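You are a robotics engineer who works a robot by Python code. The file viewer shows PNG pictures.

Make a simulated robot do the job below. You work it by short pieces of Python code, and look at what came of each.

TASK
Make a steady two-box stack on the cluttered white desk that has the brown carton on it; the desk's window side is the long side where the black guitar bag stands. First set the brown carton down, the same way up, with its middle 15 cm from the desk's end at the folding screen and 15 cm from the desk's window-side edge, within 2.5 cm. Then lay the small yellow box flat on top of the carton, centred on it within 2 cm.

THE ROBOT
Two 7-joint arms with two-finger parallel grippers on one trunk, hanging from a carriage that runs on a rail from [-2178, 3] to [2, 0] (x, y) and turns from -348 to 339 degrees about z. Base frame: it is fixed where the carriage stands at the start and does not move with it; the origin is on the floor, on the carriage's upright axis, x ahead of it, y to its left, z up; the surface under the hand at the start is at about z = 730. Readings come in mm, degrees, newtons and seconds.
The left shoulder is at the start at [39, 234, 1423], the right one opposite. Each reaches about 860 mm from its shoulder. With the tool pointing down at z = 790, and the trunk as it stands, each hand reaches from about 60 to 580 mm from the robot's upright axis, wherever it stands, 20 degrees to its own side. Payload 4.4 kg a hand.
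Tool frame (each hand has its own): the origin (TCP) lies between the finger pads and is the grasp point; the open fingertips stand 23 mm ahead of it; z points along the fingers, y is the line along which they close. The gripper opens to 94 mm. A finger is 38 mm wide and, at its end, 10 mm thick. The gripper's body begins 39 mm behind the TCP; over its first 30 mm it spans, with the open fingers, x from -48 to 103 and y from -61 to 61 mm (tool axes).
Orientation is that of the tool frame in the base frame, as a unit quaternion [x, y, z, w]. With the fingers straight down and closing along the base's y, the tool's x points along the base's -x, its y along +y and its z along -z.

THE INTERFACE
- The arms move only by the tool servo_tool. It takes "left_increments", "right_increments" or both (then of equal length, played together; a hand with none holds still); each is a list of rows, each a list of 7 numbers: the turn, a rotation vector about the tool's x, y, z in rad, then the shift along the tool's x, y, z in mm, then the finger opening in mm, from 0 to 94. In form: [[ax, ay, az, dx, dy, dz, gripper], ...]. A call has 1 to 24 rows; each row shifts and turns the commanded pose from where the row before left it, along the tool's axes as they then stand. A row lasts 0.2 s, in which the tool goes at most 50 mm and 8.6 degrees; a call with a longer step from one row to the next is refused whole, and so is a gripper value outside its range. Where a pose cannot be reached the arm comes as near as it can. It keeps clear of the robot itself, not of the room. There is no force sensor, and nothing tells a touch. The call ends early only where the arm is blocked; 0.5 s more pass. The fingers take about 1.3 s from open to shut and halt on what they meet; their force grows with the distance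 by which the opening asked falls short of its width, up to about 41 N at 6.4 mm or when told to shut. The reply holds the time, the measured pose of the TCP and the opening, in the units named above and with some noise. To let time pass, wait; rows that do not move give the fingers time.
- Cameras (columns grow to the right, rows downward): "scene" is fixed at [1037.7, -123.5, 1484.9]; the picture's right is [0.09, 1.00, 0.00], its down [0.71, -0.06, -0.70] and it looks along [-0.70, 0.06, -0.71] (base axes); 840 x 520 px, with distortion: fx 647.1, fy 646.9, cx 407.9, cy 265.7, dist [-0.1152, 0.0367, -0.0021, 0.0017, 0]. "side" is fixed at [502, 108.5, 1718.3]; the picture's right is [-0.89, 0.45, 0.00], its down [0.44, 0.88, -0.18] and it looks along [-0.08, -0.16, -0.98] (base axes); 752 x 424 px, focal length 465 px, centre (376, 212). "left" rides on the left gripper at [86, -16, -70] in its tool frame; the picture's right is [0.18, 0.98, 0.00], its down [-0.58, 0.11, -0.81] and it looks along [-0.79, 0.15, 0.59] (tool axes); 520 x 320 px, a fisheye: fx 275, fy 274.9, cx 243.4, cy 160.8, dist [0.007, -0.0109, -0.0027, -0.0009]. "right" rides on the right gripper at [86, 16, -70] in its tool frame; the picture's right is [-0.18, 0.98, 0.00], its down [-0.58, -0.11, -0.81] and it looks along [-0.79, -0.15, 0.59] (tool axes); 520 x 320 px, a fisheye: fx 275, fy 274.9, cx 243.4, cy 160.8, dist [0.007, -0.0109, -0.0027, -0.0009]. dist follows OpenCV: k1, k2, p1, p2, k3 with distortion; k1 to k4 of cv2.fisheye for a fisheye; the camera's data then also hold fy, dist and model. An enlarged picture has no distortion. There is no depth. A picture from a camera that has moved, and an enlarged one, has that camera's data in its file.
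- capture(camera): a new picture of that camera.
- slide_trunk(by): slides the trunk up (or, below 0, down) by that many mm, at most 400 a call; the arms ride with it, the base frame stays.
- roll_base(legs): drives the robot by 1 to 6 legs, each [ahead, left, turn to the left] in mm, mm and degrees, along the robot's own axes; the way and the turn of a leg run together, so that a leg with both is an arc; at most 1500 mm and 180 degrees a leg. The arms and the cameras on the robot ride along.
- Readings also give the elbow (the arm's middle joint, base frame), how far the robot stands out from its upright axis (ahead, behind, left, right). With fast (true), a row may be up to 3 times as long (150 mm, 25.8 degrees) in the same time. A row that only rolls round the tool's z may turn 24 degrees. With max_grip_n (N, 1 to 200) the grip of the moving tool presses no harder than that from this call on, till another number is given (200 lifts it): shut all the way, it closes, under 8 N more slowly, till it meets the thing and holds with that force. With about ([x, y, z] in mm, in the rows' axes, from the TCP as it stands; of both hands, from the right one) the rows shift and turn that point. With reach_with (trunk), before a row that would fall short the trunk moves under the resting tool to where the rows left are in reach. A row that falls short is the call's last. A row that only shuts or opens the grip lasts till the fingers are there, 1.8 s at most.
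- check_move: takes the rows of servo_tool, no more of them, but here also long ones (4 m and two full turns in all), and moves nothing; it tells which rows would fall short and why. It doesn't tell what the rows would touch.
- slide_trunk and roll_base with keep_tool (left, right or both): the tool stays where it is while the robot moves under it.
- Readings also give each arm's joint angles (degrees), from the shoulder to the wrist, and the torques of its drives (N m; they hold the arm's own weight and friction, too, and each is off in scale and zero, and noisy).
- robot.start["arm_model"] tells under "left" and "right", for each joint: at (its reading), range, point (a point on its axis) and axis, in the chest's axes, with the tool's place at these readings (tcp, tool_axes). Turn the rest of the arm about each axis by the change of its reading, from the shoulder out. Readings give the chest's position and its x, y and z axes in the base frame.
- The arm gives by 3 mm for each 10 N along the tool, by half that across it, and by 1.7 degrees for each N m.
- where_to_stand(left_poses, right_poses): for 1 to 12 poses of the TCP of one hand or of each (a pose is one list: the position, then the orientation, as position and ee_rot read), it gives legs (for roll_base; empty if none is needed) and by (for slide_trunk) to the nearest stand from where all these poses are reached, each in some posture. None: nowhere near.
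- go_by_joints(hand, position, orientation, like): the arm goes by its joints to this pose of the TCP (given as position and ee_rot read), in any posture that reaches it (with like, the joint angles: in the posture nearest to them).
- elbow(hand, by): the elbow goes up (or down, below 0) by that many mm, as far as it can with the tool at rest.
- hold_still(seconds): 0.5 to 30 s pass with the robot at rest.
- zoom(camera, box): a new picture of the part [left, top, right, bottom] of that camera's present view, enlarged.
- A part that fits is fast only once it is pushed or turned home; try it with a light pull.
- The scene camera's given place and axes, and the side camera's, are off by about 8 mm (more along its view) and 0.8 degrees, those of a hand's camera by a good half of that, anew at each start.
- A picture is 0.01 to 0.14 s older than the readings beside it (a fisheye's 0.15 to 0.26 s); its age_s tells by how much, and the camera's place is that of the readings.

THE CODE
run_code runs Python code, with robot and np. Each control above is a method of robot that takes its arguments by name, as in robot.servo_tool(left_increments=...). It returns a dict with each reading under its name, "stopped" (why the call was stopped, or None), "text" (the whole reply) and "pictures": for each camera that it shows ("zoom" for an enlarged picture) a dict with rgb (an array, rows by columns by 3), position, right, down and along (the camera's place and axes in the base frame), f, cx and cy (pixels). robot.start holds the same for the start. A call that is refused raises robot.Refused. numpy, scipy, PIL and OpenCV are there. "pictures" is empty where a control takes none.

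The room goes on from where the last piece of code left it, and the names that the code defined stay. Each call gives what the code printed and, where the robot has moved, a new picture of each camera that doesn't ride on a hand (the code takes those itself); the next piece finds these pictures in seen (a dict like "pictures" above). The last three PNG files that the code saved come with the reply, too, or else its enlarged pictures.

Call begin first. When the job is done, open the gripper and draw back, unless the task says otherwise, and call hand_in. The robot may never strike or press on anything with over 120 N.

Request:
begin()

```text
The code runs in /workdir/runs/start0.
time: 0.0
left_position: [434.5, 111.7, 1004.9]
left_ee_rot: [0.001, 1.0, 0.001, 0.001]
left_opening: 93.9
left_joint angles: [10.4, -5.1, -15.1, 102.9, -2.4, -114.3, 14.8]
left_joint torques: [13.46, -4.55, -0.71, 6.55, -0.29, -0.17, 0.06]
left_elbow: [136.9, 192.1, 1061.1]
right_position: [458.4, -391.8, 999.6]
right_ee_rot: [0.0, 1.0, 0.0, 0.001]
right_opening: 94.2
right_joint angles: [12.7, 34.3, -10.7, 95.3, 36.3, -100.9, 12.0]
right_joint torques: [11.14, 8.68, 4.46, 6.48, -0.02, 0.09, 0.0]
right_elbow: [136.4, -440.9, 1124.8]
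trunk travel left (down, up): [-560.0, 210.0]
robot x, y, heading: [-0.9, -0.7, -0.0]
stands out: [508.0, 94.0, 297.0, 517.0]
chest position: [-0.5, 0.1, 1422.2]
chest axes: [[1.0, 0.0, 0.0], [0.0, 1.0, 0.0], [0.0, 0.0, 1.0]]
at 0 s; pictures: scene, side
```

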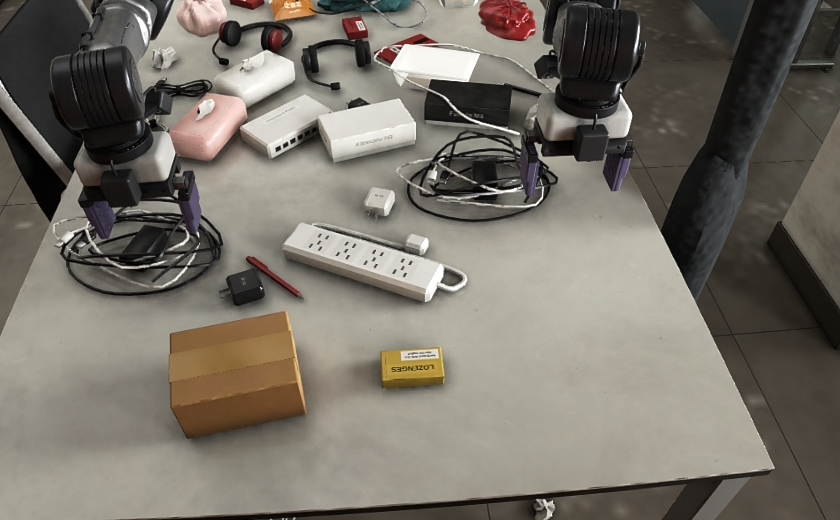

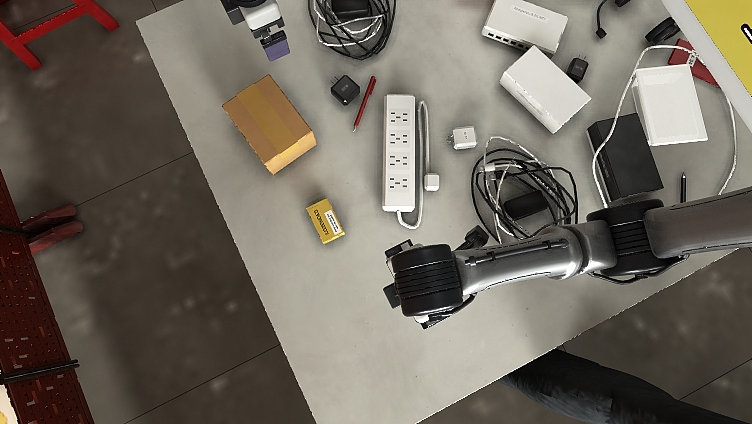

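```python
from PIL import Image
import cv2
print(robot.start.keys())
print(robot.start['arm_model'])
for k,v in robot.start['pictures'].items(): print(k,{a:b for a,b in v.items() if a!='rgb'})
l=robot.capture(camera='left'); r=robot.capture(camera='right')
for k,v in l['pictures'].items(): print(k,{a:b for a,b in v.items() if a!='rgb'})
Image.fromarray(l['pictures']['left']['rgb']).resize((1040,640)).save('l.png')
Image.fromarray(r['pictures']['right']['rgb']).resize((1040,640)).save('r.png')
```

```text
dict_keys(['stopped', 'text', 'time', 'left_position', 'left_ee_rot', 'left_opening', 'left_joint angles', 'left_joint torques', 'left_elbow', 'right_position', 'right_ee_rot', 'right_opening', 'right_joint angles', 'right_joint torques', 'right_elbow', 'trunk travel left (down, up)', 'robot x, y, heading', 'stands out', 'chest position', 'chest axes', 'pictures', 'arm_model'])
{'left': {'at': [10.39, -5.12, -15.07, 102.93, -2.38, -114.28, 14.77], 'range': [[-66.0, 170.0], [-23.0, 147.0], [-147.0, 147.0], [2.0, 144.0], [-164.0, 164.0], [-115.0, 115.0], [-172.0, 172.0]], 'point': [[40.0, 161.4, 0.0], [40.0, 234.4, 0.0], [60.2, 224.3, -110.0], [136.8, 192.8, -360.7], [240.7, 164.1, -346.4], [435.8, 112.6, -255.4], [435.8, 112.6, -310.4]], 'axis': [[0.0, -1.0, 0.0], [0.9836, 0.0, 0.1803], [-0.1796, 0.0893, 0.9797], [-0.2713, -0.9617, 0.038], [-0.8814, 0.2324, -0.4112], [-0.255, -0.9669, 0.0001], [0.0001, 0.0001, 1.0]], 'slides': [False, False, False, False, False, False, False], 'tcp': [435.8, 112.6, -417.4], 'tool_axes': [[-1.0, 0.0, 0.0001], [0.0, 1.0, -0.0001], [-0.0001, -0.0001, -1.0]]}, 'right': {'at': [12.73, 34.35, -10.68, 95.31, 36.27, -100.87, 12.0], 'range': [[-66.0, 170.0], [-23.0, 147.0], [-147.0, 147.0], [2.0, 144.0], [-164.0, 164.0], [-115.0, 115.0], [-172.0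, 172.0]], 'point': [[40.0, -161.4, 0.0], [40.0, -234.3, 0.0], [60.4, -297.7, -90.5], [138.8, -440.9, -298.0], [247.4, -436.7, -303.1], [460.0, -391.4, -261.4], [460.0, -391.4, -316.4]], 'axis': [[0.0, -1.0, 0.0], [-0.9754, 0.0, -0.2203], [0.1819, -0.5642, -0.8054], [0.0587, -0.8113, 0.5816], [0.9605, 0.2046, 0.1885], [0.2082, -0.9781, 0.0008], [0.0001, -0.0008, -1.0]], 'slides': [False, False, False, False, False, False, False], 'tcp': [460.0, -391.5, -423.4], 'tool_axes': [[-1.0, -0.0002, -0.0001], [-0.0002, 1.0, -0.0008], [0.0001, -0.0008, -1.0]]}}
scene {'position': array([1037.7, -123.5, 1484.9]), 'right': array([0.0857, 0.9963, 0.    ]), 'down': array([ 0.7121, -0.0613, -0.6993]), 'along': array([-0.6968,  0.06  , -0.7148]), 'f': 647.1, 'cx': 407.9, 'cy': 265.7, 'fy': 646.9, 'dist': array([-0.1152,  0.0367, -0.0021,  0.0017,  0.    ]), 'model': 'radial', 'age_s': 0.056}
right {'position': array([ 372.2, -375.5, 1070. ]), 'right': array([ 0.1824,  0.9832, -0.0017]), 'down': array([ 0.5809, -0.1064,  0.807 ]), 'along': array([ 0.7932, -0.1482, -0.5906]), 'f': 275.0, 'cx': 243.4, 'cy': 160.8, 'fy': 274.9, 'dist': array([ 0.007 , -0.0109, -0.0027, -0.0009]), 'model': 'fisheye', 'age_s': 0.158}
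left {'position': array([ 349.3,   95.8, 1075.1]), 'right': array([-1.839e-01,  9.829e-01,  1.000e-04]), 'down': array([0.5815, 0.1087, 0.8063]), 'along': array([ 0.7925,  0.1483, -0.5916]), 'f': 275.0, 'cx': 243.4, 'cy': 160.8, 'fy': 274.9, 'dist': array([ 0.007 , -0.0109, -0.0027, -0.0009]), 'model': 'fisheye', 'age_s': 0.189}
side {'position': array([ 502. ,  108.5, 1718.3]), 'right': array([-0.8943,  0.4474,  0.    ]), 'down': array([ 0.4398,  0.8791, -0.1841]), 'along': array([-0.0824, -0.1646, -0.9829]), 'f': 465.4, 'cx': 376.0, 'cy': 212.0, 'age_s': 0.082}
left {'position': array([ 349.3,   95.8, 1075.1]), 'right': array([-1.839e-01,  9.829e-01,  1.000e-04]), 'down': array([0.5815, 0.1087, 0.8063]), 'along': array([ 0.7925,  0.1483, -0.5916]), 'f': 275.0, 'cx': 243.4, 'cy': 160.8, 'fy': 274.9, 'dist': array([ 0.007 , -0.0109, -0.0027, -0.0009]), 'model': 'fisheye', 'age_s': 0.189}
at 0 s; pictures: l.png, r.png
```

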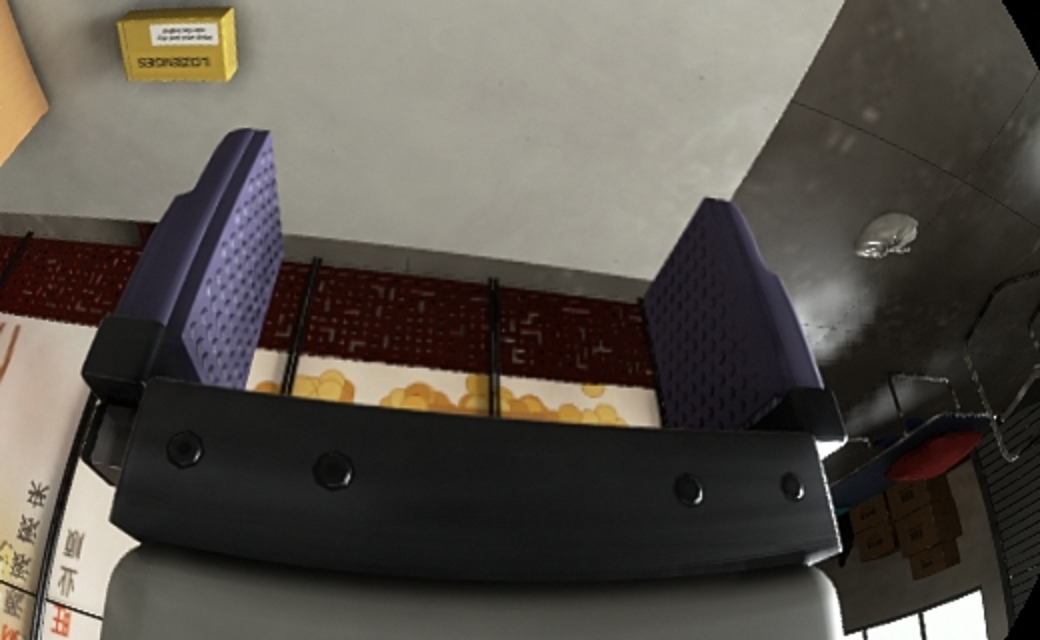

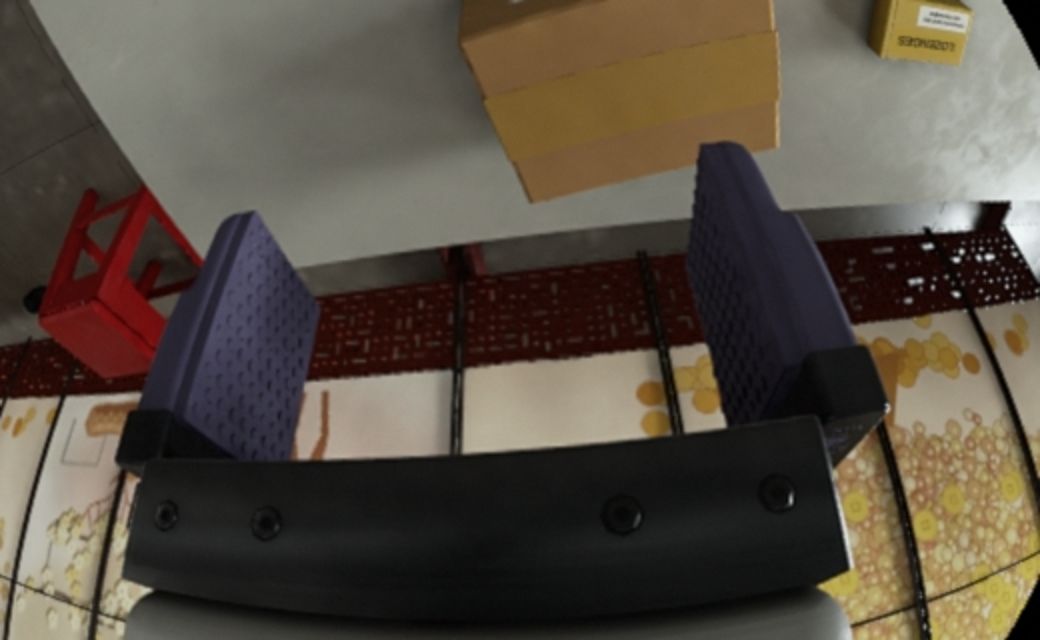

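```python
def save(p,name,s=1):
    im=Image.fromarray(p['rgb']); 
    if s!=1: im=im.resize((int(im.width*s),int(im.height*s)),Image.LANCZOS)
    im.save(name)
z1=robot.zoom(camera='scene',box=[540,0,840,320])['pictures']['zoom']; save(z1,'z1.png')
z2=robot.zoom(camera='side',box=[430,220,752,424])['pictures']['zoom']; save(z2,'z2.png')
z3=robot.zoom(camera='scene',box=[140,270,480,480])['pictures']['zoom']; save(z3,'z3.png')
for z in (z1,z2,z3): print(z['rgb'].shape,{a:b for a,b in z.items() if a!='rgb'})
```

```text
(519, 840, 3) {'position': array([1037.7, -123.5, 1484.9]), 'right': array([0.0857, 0.9963, 0.    ]), 'down': array([ 0.7121, -0.0613, -0.6993]), 'along': array([-0.6968,  0.06  , -0.7148]), 'f': 992.4, 'cx': 127.3, 'cy': 430.9, 'age_s': 0.056}
(424, 752, 3) {'position': array([ 502. ,  108.5, 1718.3]), 'right': array([-0.8943,  0.4474,  0.    ]), 'down': array([ 0.4398,  0.8791, -0.1841]), 'along': array([-0.0824, -0.1646, -0.9829]), 'f': 967.3, 'cx': -29.5, 'cy': -16.6, 'age_s': 0.082}
(519, 840, 3) {'position': array([1037.7, -123.5, 1484.9]), 'right': array([0.0857, 0.9963, 0.    ]), 'down': array([ 0.7121, -0.0613, -0.6993]), 'along': array([-0.6968,  0.06  , -0.7148]), 'f': 1541.2, 'cx': 663.6, 'cy': -10.4, 'age_s': 0.056}
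at 0 s; pictures: z1.png, z2.png, z3.png
```

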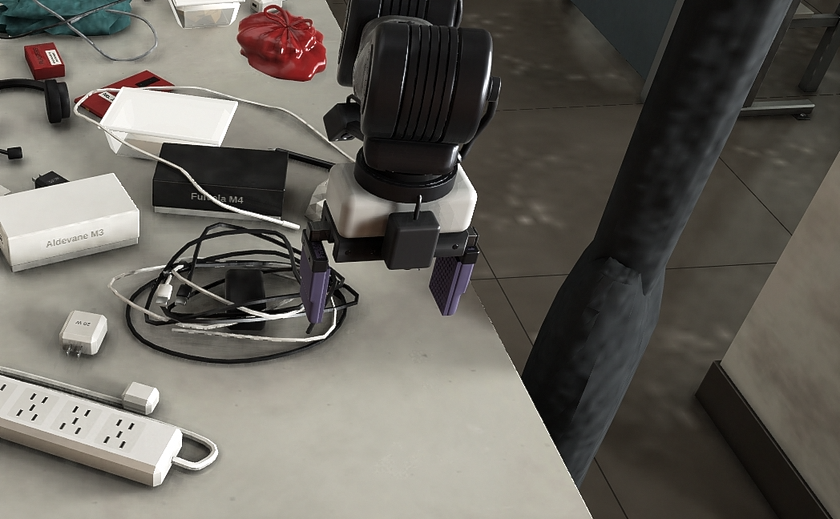

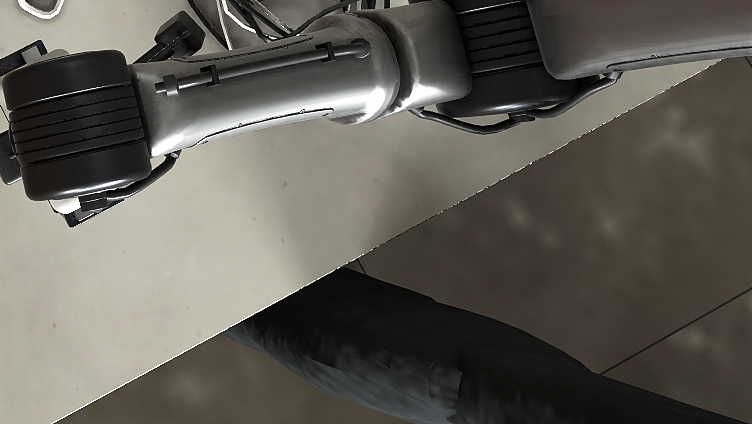

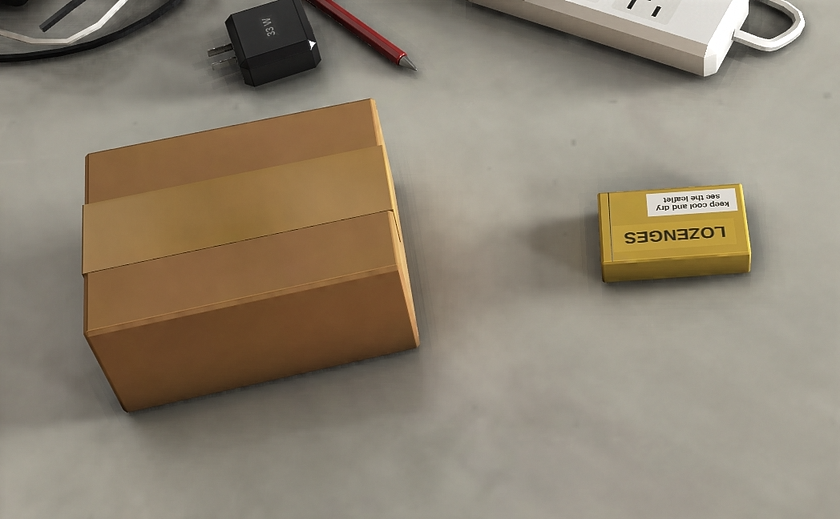

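```python
from scipy.spatial.transform import Rotation as R
def ray(p,u,v):
    f=p['f']; fy=p.get('fy',f)
    K=np.array([[f,0,p['cx']],[0,fy,p['cy']],[0,0,1.]])
    m=p.get('model')
    if m=='fisheye':
        x,y=cv2.fisheye.undistortPoints(np.array([[[u,v]]],float),K,np.array(p['dist'],float))[0,0]
    elif m=='radial':
        x,y=cv2.undistortPointsIter(np.array([[[u,v]]],float),K,np.array(p['dist'],float),None,None,(3,100,1e-9))[0,0]
    else:
        x,y=(u-p['cx'])/f,(v-p['cy'])/fy
    d=np.array(p['along'])+x*np.array(p['right'])+y*np.array(p['down'])
    return np.array(p['position'],float),d/np.linalg.norm(d)
def onz(p,u,v,z):
    o,d=ray(p,u,v); return o+d*(z-o[2])/d[2]
def proj(p,P):
    P=np.atleast_2d(np.array(P,float))-np.array(p['position'])
    c=np.stack([P@p['right'],P@p['down'],P@p['along']],1)
    f=p['f']; fy=p.get('fy',f)
    K=np.array([[f,0,p['cx']],[0,fy,p['cy']],[0,0,1.]])
    m=p.get('model')
    if m=='fisheye':
        return cv2.fisheye.projectPoints(c[None],np.zeros(3),np.zeros(3),K,np.array(p['dist'],float))[0].reshape(-1,2)
    if m=='radial':
        return cv2.projectPoints(c,np.zeros(3),np.zeros(3),K,np.array(p['dist'],float))[0].reshape(-1,2)
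    return np.stack([c[:,0]/c[:,2]*f+p['cx'],c[:,1]/c[:,2]*fy+p['cy']],1)
def tri(*rs):
    A=np.zeros((3,3));b=np.zeros(3)
    for o,d in rs:
        M=np.eye(3)-np.outer(d,d);A+=M;b+=M@o
    P=np.linalg.solve(A,b)
    return P,[np.linalg.norm(np.cross(P-o,d)) for o,d in rs]
np.set_printoptions(precision=1,suppress=True)
S0=robot.start['pictures']['scene']; D0=robot.start['pictures']['side']
z4=robot.zoom(camera='side',box=[190,50,400,260])['pictures']['zoom']; save(z4,'z4.png')
z5=robot.zoom(camera='scene',box=[580,360,840,520])['pictures']['zoom']; save(z5,'z5.png')
z6=robot.zoom(camera='side',box=[200,260,520,424])['pictures']['zoom']; save(z6,'z6.png')
for uv in [(773,470),(640,190),(300,515),(0,335),(75,170)]: print('scene',uv,onz(S0,*uv,730))
for uv in [(136,21),(316,423),(388,423),(752,248)]: print('side',uv,onz(D0,*uv,730))
```

```text
scene (773, 470) [710.6 376.6 730. ]
scene (640, 190) [141.9 389.6 730. ]
scene (300, 515) [ 709.7 -225.9  730. ]
scene (0, 335) [ 398.1 -700.5  730. ]
scene (75, 170) [ -18.3 -696.   730. ]
side (136, 21) [ 718.  -715.1  730. ]
side (316, 423) [717.3 271.9 730. ]
side (388, 423) [589.1 336.  730. ]
side (752, 248) [-262.1  371.   730. ]
at 0 s; pictures: z4.png, z5.png, z6.png
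```

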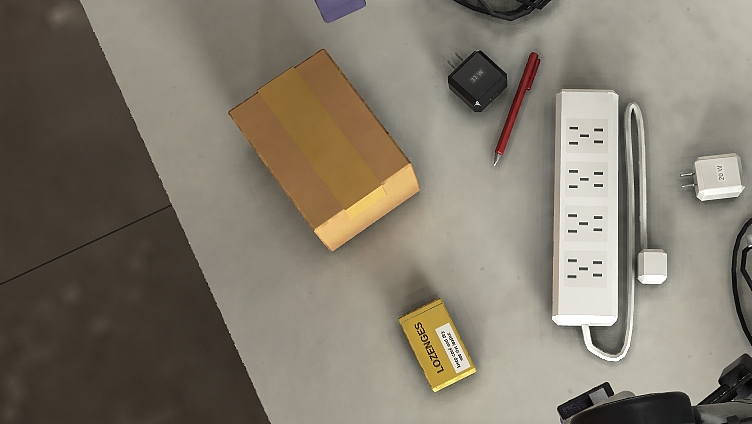

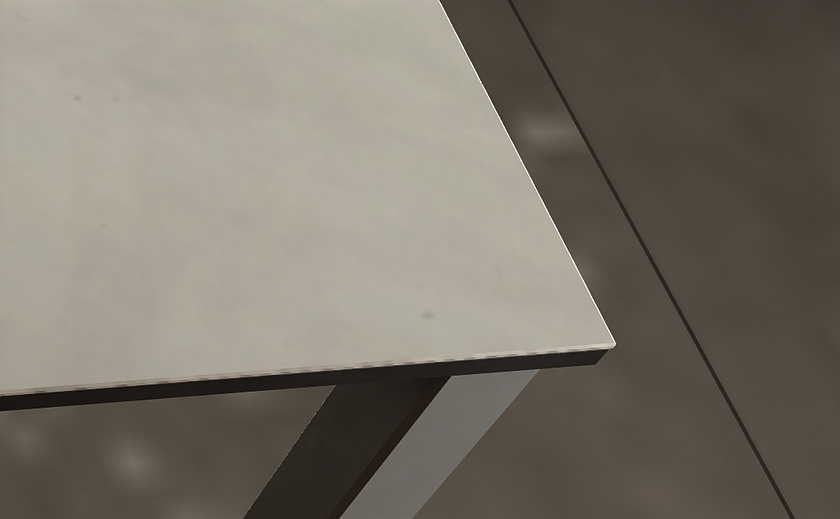

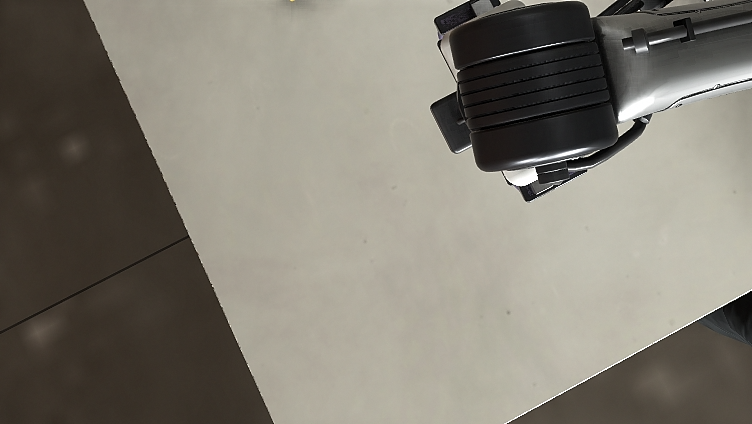

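```python
sc={'A':(86,154),'B':(373,99),'C':(399,269),'D':(85,335),'Cb':(419,347)}
sd={'A':(324,49),'B':(411,163),'C':(314,231),'D':(229,112),'Cb':(333,251)}
C={}
for k in sc:
    P,e=tri(ray(z3,*sc[k]),ray(z4,*sd[k]));C[k]=P;print(k,P,np.array(e))
for a,b in ['AB','BC','CD','DA']: print(a,b,np.linalg.norm(C[a]-C[b]))
sc={'A':(599,194),'B':(742,184),'C':(750,256),'D':(603,264)}
sd={'A':(439,299),'B':(473,367),'C':(433,389),'D':(400,319)}
Y={}
for k in sc:
    P,e=tri(ray(z3,*sc[k]),ray(z4,*sd[k]));Y[k]=P;print(k,P,np.array(e))
for uv in [(614,345),(440,0),(0,392)]: print('z5',onz(z5,*uv,730))
for uv in [(84,0),(273,423),(507,423),(751,291)]: print('z6',onz(z6,*uv,730))
for uv in [(52,423),(345,264),(722,60)]: print('z2',onz(z2,*uv,730))
L0=l['pictures']['left'];R0=r['pictures']['right']
for uv in [(843,0),(733,195),(640,279),(300,235),(10,212)]: print('L',onz(L0,uv[0]/2-.25,uv[1]/2-.25,730))
for uv in [(30,0),(200,255),(310,265),(600,226),(1000,200)]: print('R',onz(R0,uv[0]/2-.25,uv[1]/2-.25,730))
```

```text
A [ 495.4 -391.7  831.5] [3.2 3.2]
B [ 468.7 -240.8  831.2] [4.4 4.4]
C [ 583.1 -221.6  830.3] [3.2 3.2]
D [ 608.6 -372.9  830.4] [3.1 3.1]
Cb [ 581.2 -220.7  753.5] [3.7 3.7]
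A B 153.17830827654151
B C 116.02387477433588
C D 153.4557311243487
D A 114.68386569359389
A [ 503.3 -118.1  775.2] [3.8 3.8]
B [503.5 -37.5 776.4] [5.4 5.4]
C [549.2 -37.4 770.2] [4.3 4.3]
D [ 548.1 -118.4  770.7] [3.6 3.6]
z5 [708.4 379.  730. ]
z5 [531.  383.1 730. ]
z5 [706.4 116.6 730. ]
z6 [ 717.4 -129.6  730. ]
z6 [717.4 273.  730. ]
z6 [540.1 361.7 730. ]
z6 [301.9 361.1 730. ]
z2 [541.  361.1 730. ]
z2 [214.9 359.9 730. ]
z2 [-233.5  358.8  730. ]
L [394.4 355.5 730. ]
L [590.5 356.4 730. ]
L [713.6 316.6 730. ]
L [711.5  -9.2 730. ]
L [ 709.4 -357.3  730. ]
R [ 370.8 -720.1  730. ]
R [ 668.7 -717.3  730. ]
R [ 708.3 -609.6  730. ]
R [ 708.5 -339.8  730. ]
R [709.3 123.1 730. ]
at 0 s; pictures: none, as the robot has not moved
```

```python
from scipy.optimize import least_squares
from scipy.spatial.transform import Slerp
AM=robot.start['arm_model']
def fk(hand,q,chest=(0,0,1422.2),head=0.,pts=False):
    m=AM[hand]; Rm=np.eye(3); t=np.zeros(3); P=[]
    for i in range(7):
        a=np.array(m['axis'][i]);a=a/np.linalg.norm(a);p=np.array(m['point'][i])
        P.append(Rm@p+t)
        Ri=R.from_rotvec(a*np.radians(q[i]-m['at'][i])).as_matrix()
        t=Rm@(p-Ri@p)+t; Rm=Rm@Ri
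    H=R.from_euler('z',head,degrees=True).as_matrix()
    pos=H@(Rm@np.array(m['tcp'])+t)+chest
    Rt=H@Rm@np.array(m['tool_axes']).T
    if pts: return pos,Rt,np.array([H@p+chest for p in P])
    return pos,Rt
st=robot.start
for h in ('left','right'):
    print(fk(h,st[h+'_joint angles'],pts=True))
# guitar bag: centre-line points
for uv in [(735,150),(790,0),(705,200)]:
    o,d=ray(S0,*uv)
    print(uv,[ (o+d*(y-o[1])/d[1]).round(0) for y in (420,470,520)])
for uv in [(540,385),(640,395),(745,410)]:
    o,d=ray(D0,*uv)
    print(uv,[ (o+d*(y-o[1])/d[1]).round(0) for y in (420,470,520)])
```

```text
(array([ 435.8,  112.7, 1004.7]), array([[-1., -0., -0.],
       [-0.,  1.,  0.],
       [ 0.,  0., -1.]]), array([[  40. ,  161.4, 1422.2],
       [  40. ,  234.4, 1422.2],
       [  60.2,  224.3, 1312.2],
       [ 136.9,  192.9, 1061.5],
       [ 240.8,  164.2, 1075.8],
       [ 435.9,  112.5, 1166.7],
       [ 435.8,  112.6, 1111.7]]))
(array([ 459.7, -390.9,  998.3]), array([[-1., -0., -0.],
       [-0.,  1.,  0.],
       [ 0.,  0., -1.]]), array([[  40. , -161.4, 1422.2],
       [  40. , -234.3, 1422.2],
       [  60.4, -297.6, 1331.6],
       [ 138.7, -440.6, 1124. ],
       [ 247.3, -436.4, 1118.8],
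       [ 459.9, -391. , 1160.3],
       [ 459.8, -391. , 1105.3]]))
(735, 150) [array([316., 420., 944.]), array([249., 470., 894.]), array([183., 520., 845.])]
(790, 0) [array([ 304.,  420., 1166.]), array([ 237.,  470., 1137.]), array([ 170.,  520., 1107.])]
(705, 200) [array([294., 420., 831.]), array([226., 470., 771.]), array([158., 520., 711.])]
(540, 385) [array([274., 420., 694.]), array([237., 470., 530.]), array([201., 520., 366.])]
(640, 395) [array([203., 420., 962.]), array([156., 470., 841.]), array([108., 520., 720.])]
(745, 410) [array([ 168.,  420., 1132.]), array([ 115.,  470., 1038.]), array([ 61., 520., 944.])]
at 0 s; pictures: none, as the robot has not moved
```

```python
last=robot.start
def meas(res,h): return np.array(res[h+'_position'],float),R.from_quat(res[h+'_ee_rot'])
cmd={h:list(meas(last,h))+[94.] for h in ('left','right')}
def rows_for(h,targets,n):
    # targets: list of (pos,Rot,grip)
    p,Rr,g=cmd[h]; out=[]
    for (p2,R2,g2) in targets:
        rv=(Rr.inv()*R2).as_rotvec(); d=Rr.inv().apply(p2-p)
        out.append([float(x) for x in (*rv,*d,g2)]); p,Rr=p2,R2
    return out
def interp(h,tp,tR,g,n,smooth=False):
    p,Rr,g0=cmd[h]
    tp=p if tp is None else np.array(tp,float); tR=Rr if tR is None else tR; g=g0 if g is None else g
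    rv=(Rr.inv()*tR).as_rotvec()
    ss=np.arange(1,n+1)/n
    if smooth: ss=0.5*ss+0.5*(0.5-0.5*np.cos(np.pi*ss))
    return [(p+(tp-p)*s,Rr*R.from_rotvec(rv*s),g) for s in ss]
def show(res):
    print('t',res['time'],'stopped',res['stopped'],'base',res['robot x, y, heading'],'chest',res['chest position'])
    for h in ('left','right'):
        p,Rr=meas(res,h)
        print(h,p,'err',p-cmd[h][0],'rot err',np.degrees((Rr*cmd[h][1].inv()).as_rotvec()),'open',res[h+'_opening'],'q',res[h+'_joint angles'],'elb',res[h+'_elbow'],'tq',res[h+'_joint torques'])
def move(left=None,right=None,step=30,astep=7,n=None,check=False,smooth=False,quiet=False,**kw):
    global last
    T={h:t for h,t in (('left',left),('right',right)) if t is not None}
    if n is None:
        n=1
        for h,(tp,tR,g) in T.items():
            if tp is not None: n=max(n,int(np.ceil(np.linalg.norm(np.array(tp)-cmd[h][0])/step)))
            if tR is not None: n=max(n,int(np.ceil(np.degrees((cmd[h][1].inv()*tR).magnitude())/astep)))
    W={h:interp(h,*T[h],n,smooth) for h in T}
    if check:
        res=robot.check_move(**{h+'_increments':rows_for(h,W[h],n) for h in T}); print(res['text']); return res
    for i in range(0,n,24):
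        res=robot.servo_tool(**{h+'_increments':rows_for(h,W[h][i:i+24],n) for h in T},**kw)
        for h in T: cmd[h]=list(W[h][i:i+24][-1])
        last=res
        if res['stopped']:
            print('STOPPED',res['text']); break
    if not quiet: show(res)
    return res
def sync(res=None):
    res=res or last
    for h in ('left','right'):
        cmd[h][0],cmd[h][1]=meas(res,h)
def down(xdir_deg,tilt=0):
    # tool pointing down, tool x along azimuth xdir; tilt>0 leans fingertips towards -tool x
    a=np.radians(xdir_deg); x=np.array([np.cos(a),np.sin(a),0]); z=np.array([0,0,-1.]); y=np.cross(z,x)
    return R.from_matrix(np.stack([x,y,z],1))*R.from_euler('y',-tilt,degrees=True)
def cap(c,name=None,s=2):
    p=robot.capture(camera=c)['pictures'][c]
    if name: save(p,name,s)
    return p
print(down(180).as_quat(), down(90,30).as_matrix())
res=move(left=([435,150,1005],down(-60),None))
print(res['text'], res['pictures'].keys())
L1=cap('left','l.png')
```

```text
[0. 1. 0. 0.] [[ 0.   1.   0. ]
 [ 0.9  0.  -0.5]
 [-0.5  0.  -0.9]]
t 4.1 stopped None base [-0.9, -0.7, -0.0] chest [-2.8, -0.1, 1422.9]
left [ 434.7  152.6 1004.7] err [-0.3  2.6 -0.3] rot err [-0.1  0.2  0.4] open 93.9 q [8.7, -10.5, -3.9, 104.5, -10.5, -113.7, 121.5] elb [123.1, 164.5, 1064.3] tq [13.29, -5.38, -1.95, 6.6, -0.26, -0.04, 0.06]
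right [ 458.3 -391.7  999.5] err [-0.1  0.1 -0.1] rot err [0. 0. 0.] open 94.2 q [12.7, 34.3, -10.7, 95.2, 36.2, -100.8, 12.0] elb [136.4, -440.9, 1124.8] tq [11.15, 8.79, 4.47, 6.48, -0.06, 0.09, 0.02]
time: 4.1
left_position: [434.7, 152.6, 1004.7]
left_ee_rot: [0.867, -0.497, -0.001, 0.002]
left_opening: 93.9
left_joint angles: [8.7, -10.5, -3.9, 104.5, -10.5, -113.7, 121.5]
left_joint torques: [13.29, -5.38, -1.95, 6.6, -0.26, -0.04, 0.06]
left_elbow: [123.1, 164.5, 1064.3]
right_position: [458.3, -391.7, 999.5]
right_ee_rot: [0.0, 1.0, 0.0, 0.001]
right_opening: 94.2
right_joint angles: [12.7, 34.3, -10.7, 95.2, 36.2, -100.8, 12.0]
right_joint torques: [11.15, 8.79, 4.47, 6.48, -0.06, 0.09, 0.02]
right_elbow: [136.4, -440.9, 1124.8]
left joints allow a turn about the tool's z of: [360.0, 0.0]
trunk travel left (down, up): [-560.0, 210.0]
robot x, y, heading: [-0.9, -0.7, -0.0]
stands out: [521.0, 94.0, 301.0, 516.0]
chest position: [-2.8, -0.1, 1422.9]
chest axes: [[1.0, 0.0, 0.0], [0.0, 1.0, 0.0], [0.0, 0.0, 1.0]] dict_keys([])
at 4 s; pictures: scene, side, l.png
```

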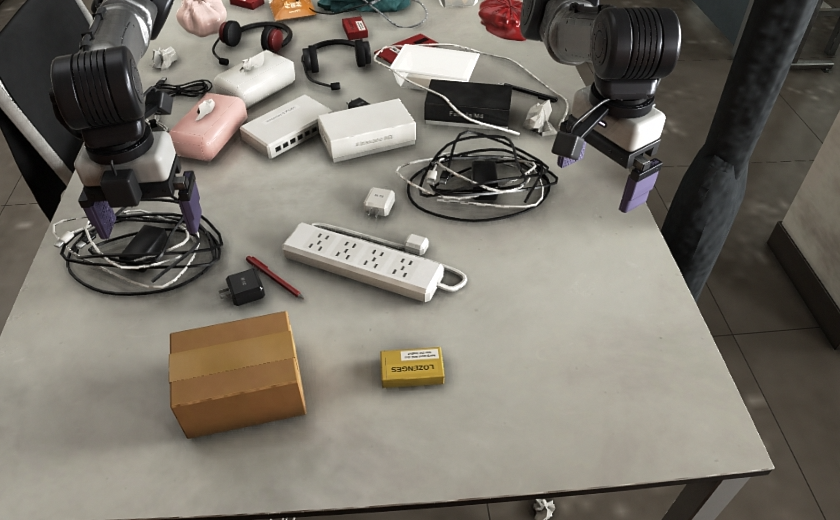

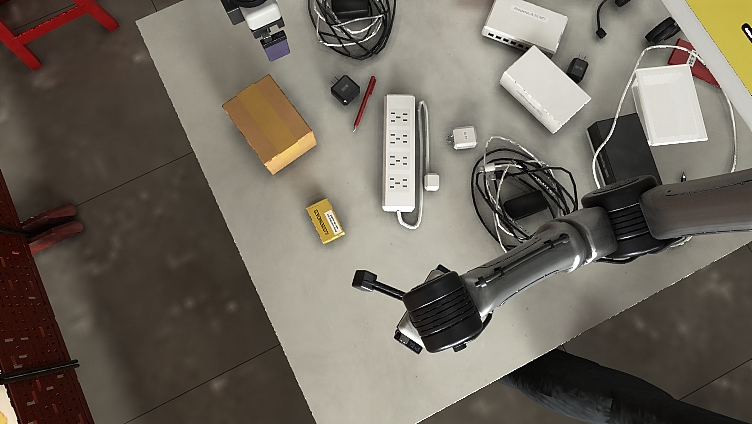

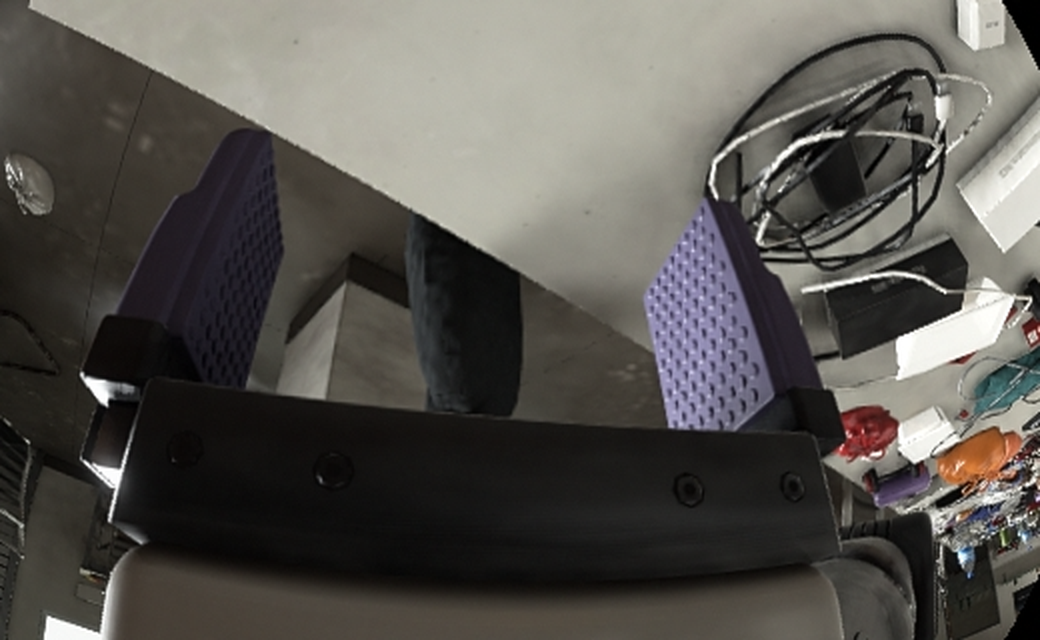

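```python
def h2(uv): return (uv[0]/2-.25,uv[1]/2-.25)
for uv in [(29,6),(150,68),(272,132),(410,211),(520,274),(650,355)]: print('L',onz(L1,*h2(uv),730))
for uv in [(425,400),(470,400),(515,400)]:
    o,d=ray(L1,*h2(uv))
    print(uv,[ (o+d*(y-o[1])/d[1]).round(0) for y in (420,470,520,570,620)])
for uv in [(735,150),(790,0),(705,200)]:
    o,d=ray(S0,*uv)
    print(uv,[ (o+d*(y-o[1])/d[1]).round(0) for y in (420,470,520,570,620)])
```

```text
L [708.9 360.2 730. ]
L [582.9 361.6 730. ]
L [471.2 360.7 730. ]
L [338.3 362.1 730. ]
L [212.6 360.7 730. ]
L [ -4.4 362.9 730. ]
(425, 400) [array([271., 420., 861.]), array([237., 470., 829.]), array([204., 520., 797.]), array([171., 570., 765.]), array([137., 620., 733.])]
(470, 400) [array([223., 420., 844.]), array([183., 470., 809.]), array([142., 520., 775.]), array([102., 570., 740.]), array([ 61., 620., 706.])]
(515, 400) [array([168., 420., 824.]), array([119., 470., 787.]), array([ 70., 520., 750.]), array([ 21., 570., 712.]), array([-27., 620., 675.])]
(735, 150) [array([316., 420., 944.]), array([249., 470., 894.]), array([183., 520., 845.]), array([117., 570., 795.]), array([ 50., 620., 745.])]
(790, 0) [array([ 304.,  420., 1166.]), array([ 237.,  470., 1137.]), array([ 170.,  520., 1107.]), array([ 102.,  570., 1078.]), array([  35.,  620., 1049.])]
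(705, 200) [array([294., 420., 831.]), array([226., 470., 771.]), array([158., 520., 711.]), array([ 89., 570., 650.]), array([ 21., 620., 590.])]
at 4 s; pictures: none, as the robot has not moved
```

```python
TH=18
def hold_poses(c,yaw,half,z,tilt=TH):
    # c: carton centre xy, yaw: turn of its long axis from +y, half: contact distance from the centre, z: contact height
    out={}
    for h,az in (('left',90+yaw),('right',-90+yaw)):
        Rr=down(az,tilt); a=np.radians(az)
        cp=np.array([c[0]+half*np.cos(a),c[1]+half*np.sin(a),z])
        out[h]=(cp-Rr.apply([-19,0,23]),Rr)
    return out
def pl(p): return [float(x) for x in (*p[0],*p[1].as_quat())]
Pa=hold_poses((540,-307),10,78,775);Pa2=hold_poses((540,-307),10,100,900);Pb=hold_poses((560,209),0,78,775);Pb2=hold_poses((560,209),0,100,900)
for S in ([Pa,Pa2],[Pb,Pb2],[Pa,Pa2,Pb,Pb2]):
    w=robot.where_to_stand(left_poses=[pl(P['left']) for P in S],right_poses=[pl(P['right']) for P in S]); print(w['text'] if w else w)
def ik(h,pos,Rr,q0,chest,head):
    rg=np.array(AM[h]['range'])
    def f(q):
        p,M=fk(h,q,chest,head)
        m=(q-rg.mean(1))/(rg[:,1]-rg[:,0])*2
        return np.r_[p-pos,200*(R.from_matrix(M)*Rr.inv()).as_rotvec(),0.5*m**3]
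    s=least_squares(f,np.clip(q0,rg[:,0]+1,rg[:,1]-1),bounds=(rg[:,0],rg[:,1]))
    return s.x,np.linalg.norm(s.fun[:6])
for zc in (1320,1220,1150):
  for P,heads in ((Pa,(0,-20)),(Pb,(0,15))):
    for hd in heads:
      for h in ('left','right'):
        q,e=ik(h,*P[h],[30,10,0,70,0,-80,-60 if h=='left' else -60],(0,0,zc),hd)
        print(zc,'A' if P is Pa else 'B',hd,h,q,round(e,1),fk(h,q,(0,0,zc),hd,True)[2][3])
```

```text
legs: []
by: -400.0
legs: []
by: -400.0
legs: []
by: -400.0
1320 A 0 left [ 51.2 -23.  -89.9  20.7  72.1 -45.5 -35.6] 16.9 [ 299.    59.3 1111.6]
1320 A 0 right [  44.8   33.9  -57.2   36.9   83.   -68.7 -109.4] 0.0 [ 281.5 -421.4 1101.1]
1320 A -20 left [ 46.4   5.5 -75.1  53.   53.4 -54.1 -13.5] 0.0 [ 380.7  116.8 1067. ]
1320 A -20 right [  55.7    2.9  -37.5   10.3   52.1  -66.5 -122.4] 37.5 [ 261.6 -344.7 1129.1]
1320 B 0 left [ 42.4  33.6 -61.3  53.4  78.4 -62.9 -82. ] 0.0 [ 271.6  418.7 1088.4]
1320 B 0 right [ 52.5 -19.7 -71.7  10.6  70.6 -52.2 -66. ] 0.6 [ 317.8  -80.2 1119.2]
1320 B 15 left [  54.5    1.2  -48.3   10.5   64.1  -65.4 -106.4] 0.7 [ 288.4  304.2 1119.3]
1320 B 15 right [ 46.3  11.1 -72.   53.7  61.9 -56.4 -37.7] 0.0 [ 377.5 -185.6 1069.2]
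1220 A 0 left [ 57.3 -15.1 -84.   44.1  63.8 -60.6 -21.2] 0.0 [ 339.   106.6 1031.7]
1220 A 0 right [ 51.4  47.6 -67.8  61.3  90.1 -71.9 -94.3] 0.0 [ 261.5 -491.2 1058.1]
1220 A -20 left [ 54.7  12.9 -79.2  72.2  57.1 -63.6  -1.6] 0.0 [ 424.4  151.8 1009.8]
1220 A -20 right [  63.6    3.5  -43.8   10.3   58.9  -79.4 -120.3] 1.6 [ 282.1 -353.5 1073.2]
1220 B 0 left [ 50.7  44.3 -69.4  72.6  83.6 -67.  -69.3] 0.0 [ 270.   475.  1045.7]
1220 B 0 right [ 58.1  -2.2 -81.3  52.5  69.9 -63.7 -38.2] 0.0 [ 359.4 -189.1 1027.1]
1220 B 15 left [ 58.8  21.  -74.3  52.5  82.9 -71.2 -79.5] 0.0 [ 252.6  419.9 1040.4]
1220 B 15 right [ 54.6  19.1 -77.1  72.8  65.6 -64.  -24.8] 0.0 [ 414.  -228.4 1014.9]
1150 A 0 left [ 64.3 -11.1 -85.8  56.4  67.9 -66.  -13.1] 0.0 [366.6 131.8 995.1]
1150 A 0 right [ 58.9  53.4 -73.   70.7  94.1 -74.9 -88.3] 0.0 [ 256.5 -517.3 1030.3]
1150 A -20 left [ 62.9  16.  -82.9  80.8  63.  -67.2   4.6] 0.0 [452.9 162.7 985.8]
1150 A -20 right [  68.5   18.   -77.3   39.2   90.5  -81.3 -102.5] 0.0 [ 249.9 -432.6 1022.6]
1150 B 0 left [ 58.5  49.3 -73.8  81.1  87.7 -70.2 -63.7] 0.0 [ 272.   498.9 1018. ]
1150 B 0 right [ 65.    1.6 -83.7  63.1  74.4 -67.9 -30.8] 0.0 [ 381.6 -213.8  994.6]
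1150 B 15 left [ 65.6  26.1 -78.8  63.1  87.8 -74.1 -72.3] 0.0 [ 252.6  452.2 1010.8]
1150 B 15 right [ 62.6  22.6 -80.8  81.3  71.  -67.3 -18.5] 0.0 [ 438.  -244.4  989.7]
at 4 s; pictures: scene, side
```

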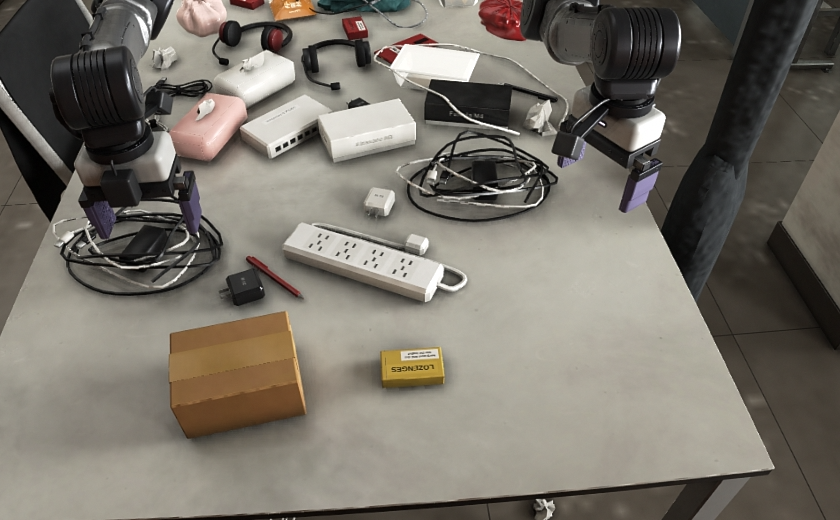

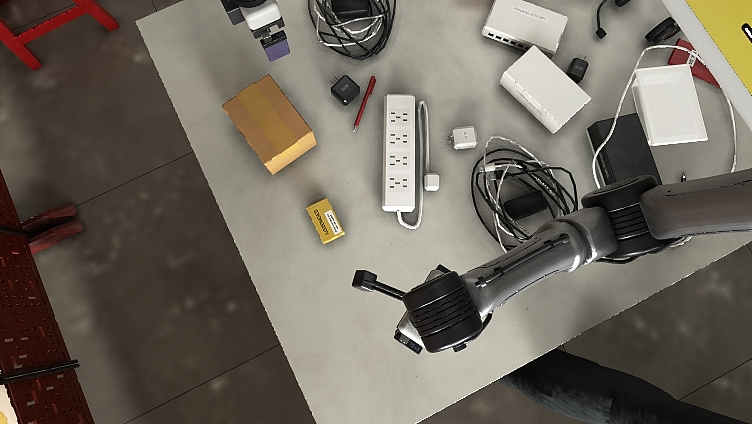

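```python
move(left=([450,60,1000],down(200),None),right=([470,-430,1000],down(230),None))
move(left=([490,-90,960],down(100,10),None),right=([510,-490,960],down(280,10),None))
L2=cap('left','l.png');R2=cap('right','r.png')
```

```text
t 7.5 stopped None base [-0.9, -0.7, -0.0] chest [0.6, 0.3, 1422.5]
left [ 448.2   60.5 1001.7] err [-1.8  0.5  1.7] rot err [ 0.2  0.  -0.2] open 93.9 q [19.8, 3.8, -33.7, 96.1, 14.6, -110.3, 56.3] elb [188.7, 241.4, 1080.2] tq [15.5, -4.13, 1.57, 6.42, -0.19, -0.03, 0.1]
right [ 469.9 -430.4 1000.1] err [-0.1 -0.4  0.1] rot err [-0.2  0.1 -0.3] open 94.2 q [17.4, 44.4, -20.6, 89.8, 46.8, -92.6, -35.4] elb [150.5, -491.6, 1169.7] tq [11.94, 10.73, 5.82, 5.39, 0.02, 0.13, 0.02]
t 11.0 stopped None base [-0.9, -0.7, -0.0] chest [0.3, 0.4, 1422.8]
left [489.4 -89.4 960.5] err [-0.6  0.6  0.5] rot err [ 0.1  0.  -0.2] open 93.9 q [38.6, -1.8, -60.3, 68.4, 36.3, -82.1, -25.4] elb [285.2, 196.2, 1141.6] tq [18.31, -7.13, 4.4, 6.22, -0.26, -0.04, 0.12]
right [ 509.5 -489.9  959.3] err [-0.5  0.1 -0.7] rot err [-0.4  0.4 -0. ] open 94.2 q [29.2, 44.1, -28.2, 62.1, 60.5, -82.8, -102.7] elb [199.7, -483.4, 1193.4] tq [14.46, 10.74, 5.49, 5.19, 0.12, 0.15, 0.01]
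at 11 s; pictures: scene, side, l.png, r.png
```

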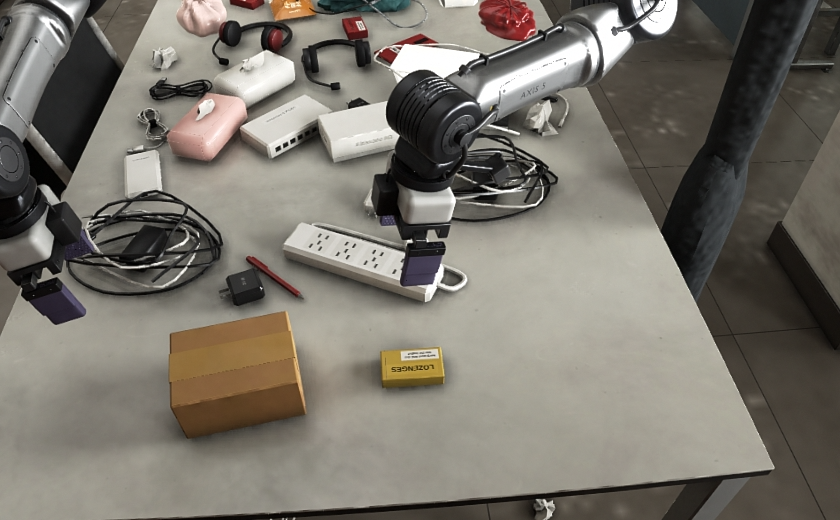

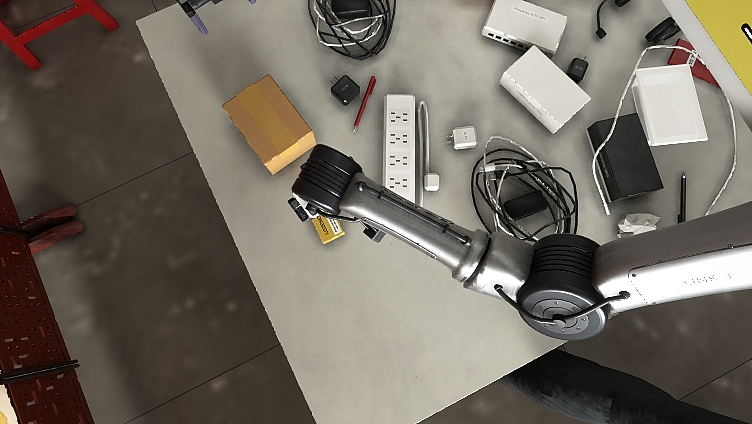

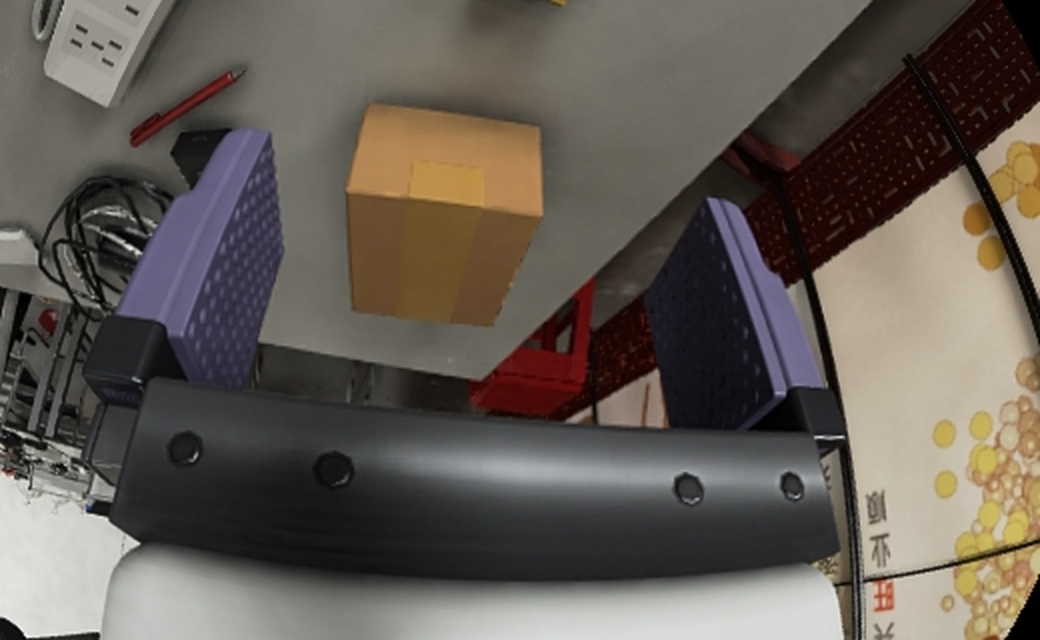

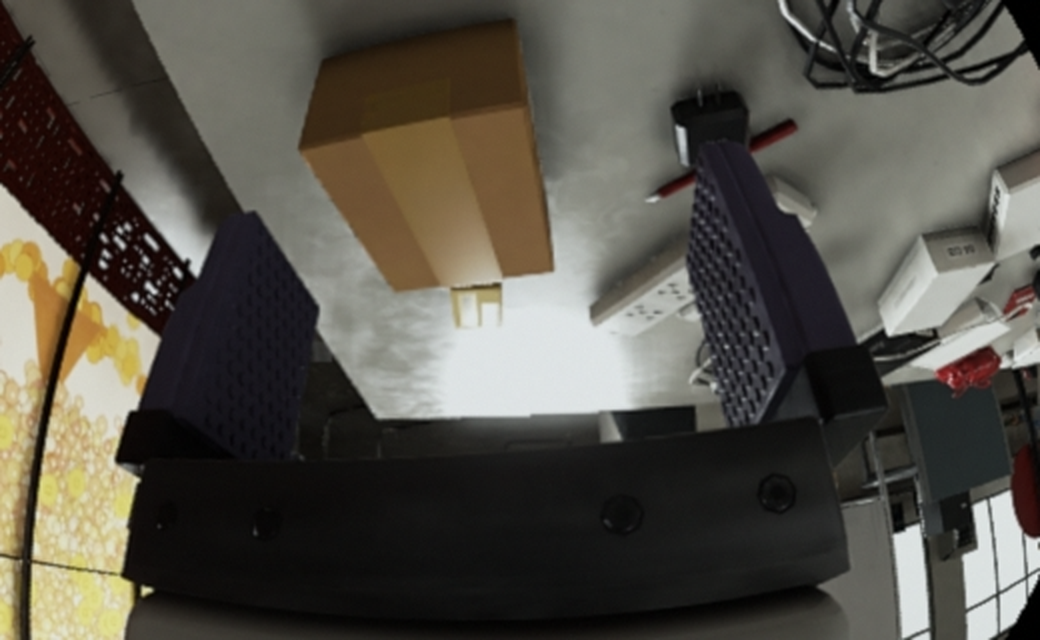

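```python
Lp={'Bb':(370,103),'Cb':(540,126),'B':(346,191),'C':(543,215),'A':(353,311),'D':(494,325)}
Rp={'Db':(323,59),'Ab':(515,19),'D':(300,149),'A':(527,105),'C':(394,292),'B':(553,271)}
for k in 'ABCD':
    P,e=tri(ray(L2,*h2(Lp[k])),ray(R2,*h2(Rp[k])));print(k,P,np.array(e))
for k in ('Bb','Cb'): print(k,onz(L2,*h2(Lp[k]),730))
for k in ('Ab','Db'): print(k,onz(R2,*h2(Rp[k]),730))
def boxc(x):
    cx,cy,yaw,W,Ln,z0,H=x
    M=R.from_euler('z',yaw,degrees=True); o={}
    for k,(a,b) in {'A':(-1,-1),'B':(-1,1),'C':(1,1),'D':(1,-1)}.items():
        p=M.apply([a*W/2,b*Ln/2,0])+[cx,cy,z0]; o[k+'b']=p; o[k]=p+[0,0,H]
    return o
def fitbox(obs,x0,fix={}):
    fr=[i for i in range(7) if i not in fix]
    def full(y):
        x=np.array(x0,float); x[fr]=y
        for i,v in fix.items(): x[i]=v
        return x
    def f(y):
        o=boxc(full(y)); return np.concatenate([proj(p,o[k])[0]-np.array(uv) for p,d in obs for k,uv in d.items()])
    s=least_squares(f,np.array(x0,float)[fr]); return full(s.x),np.sqrt(np.mean(s.fun**2))
H2=lambda d:{k:h2(v) for k,v in d.items()}
x0=[540,-307,10,118,155,730,78]
print(fitbox([(L2,H2(Lp)),(R2,H2(Rp))],x0))
print(fitbox([(L2,H2(Lp))],x0,{5:730}))
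print(fitbox([(R2,H2(Rp))],x0,{5:730}))
last=robot.slide_trunk(by=-110,keep_tool='both'); show(last)
```

```text
A [ 486.  -410.3  809.5] [0.3 0.3]
B [ 459.5 -255.8  809. ] [0.2 0.2]
C [ 576.6 -234.3  808.7] [0. 0.]
D [ 604.  -388.8  808.3] [0.1 0.1]
Bb [ 460.7 -255.   730. ]
Cb [ 576.5 -233.8  730. ]
Ab [ 485.8 -410.7  730. ]
Db [ 603.4 -390.9  730. ]
(array([ 531.5, -322.5,    9.8,  119.3,  156.7,  728.7,   80.2]), np.float64(0.3309485447614427))
(array([ 531.7, -321.3,   10.1,  118.6,  156.3,  730. ,   79.5]), np.float64(0.3397853606991356))
(array([ 531.3, -323.8,    9.8,  118.9,  156.1,  730. ,   80.1]), np.float64(0.17710687533489))
t 13.3 stopped None base [-0.9, -0.7, -0.0] chest [-2.7, 0.2, 1312.1]
left [488.6 -88.7 962.5] err [-1.4  1.3  2.5] rot err [0.1 0.1 0.1] open 93.9 q [43.9, -0.1, -57.4, 82.6, 40.8, -96.8, -18.8] elb [309.6, 207.5, 1055.5] tq [19.45, -6.39, 5.01, 5.43, -0.25, 0.04, 0.03]
right [ 509.1 -490.   960.5] err [-0.9  0.   0.5] rot err [-0.4  0.3 -0.3] open 94.2 q [30.7, 51.1, -24.4, 77.4, 65.0, -94.8, -94.2] elb [187.5, -516.5, 1116.8] tq [13.63, 11.5, 6.43, 4.41, -0.02, 0.24, -0.06]
at 13 s; pictures: scene, side
```

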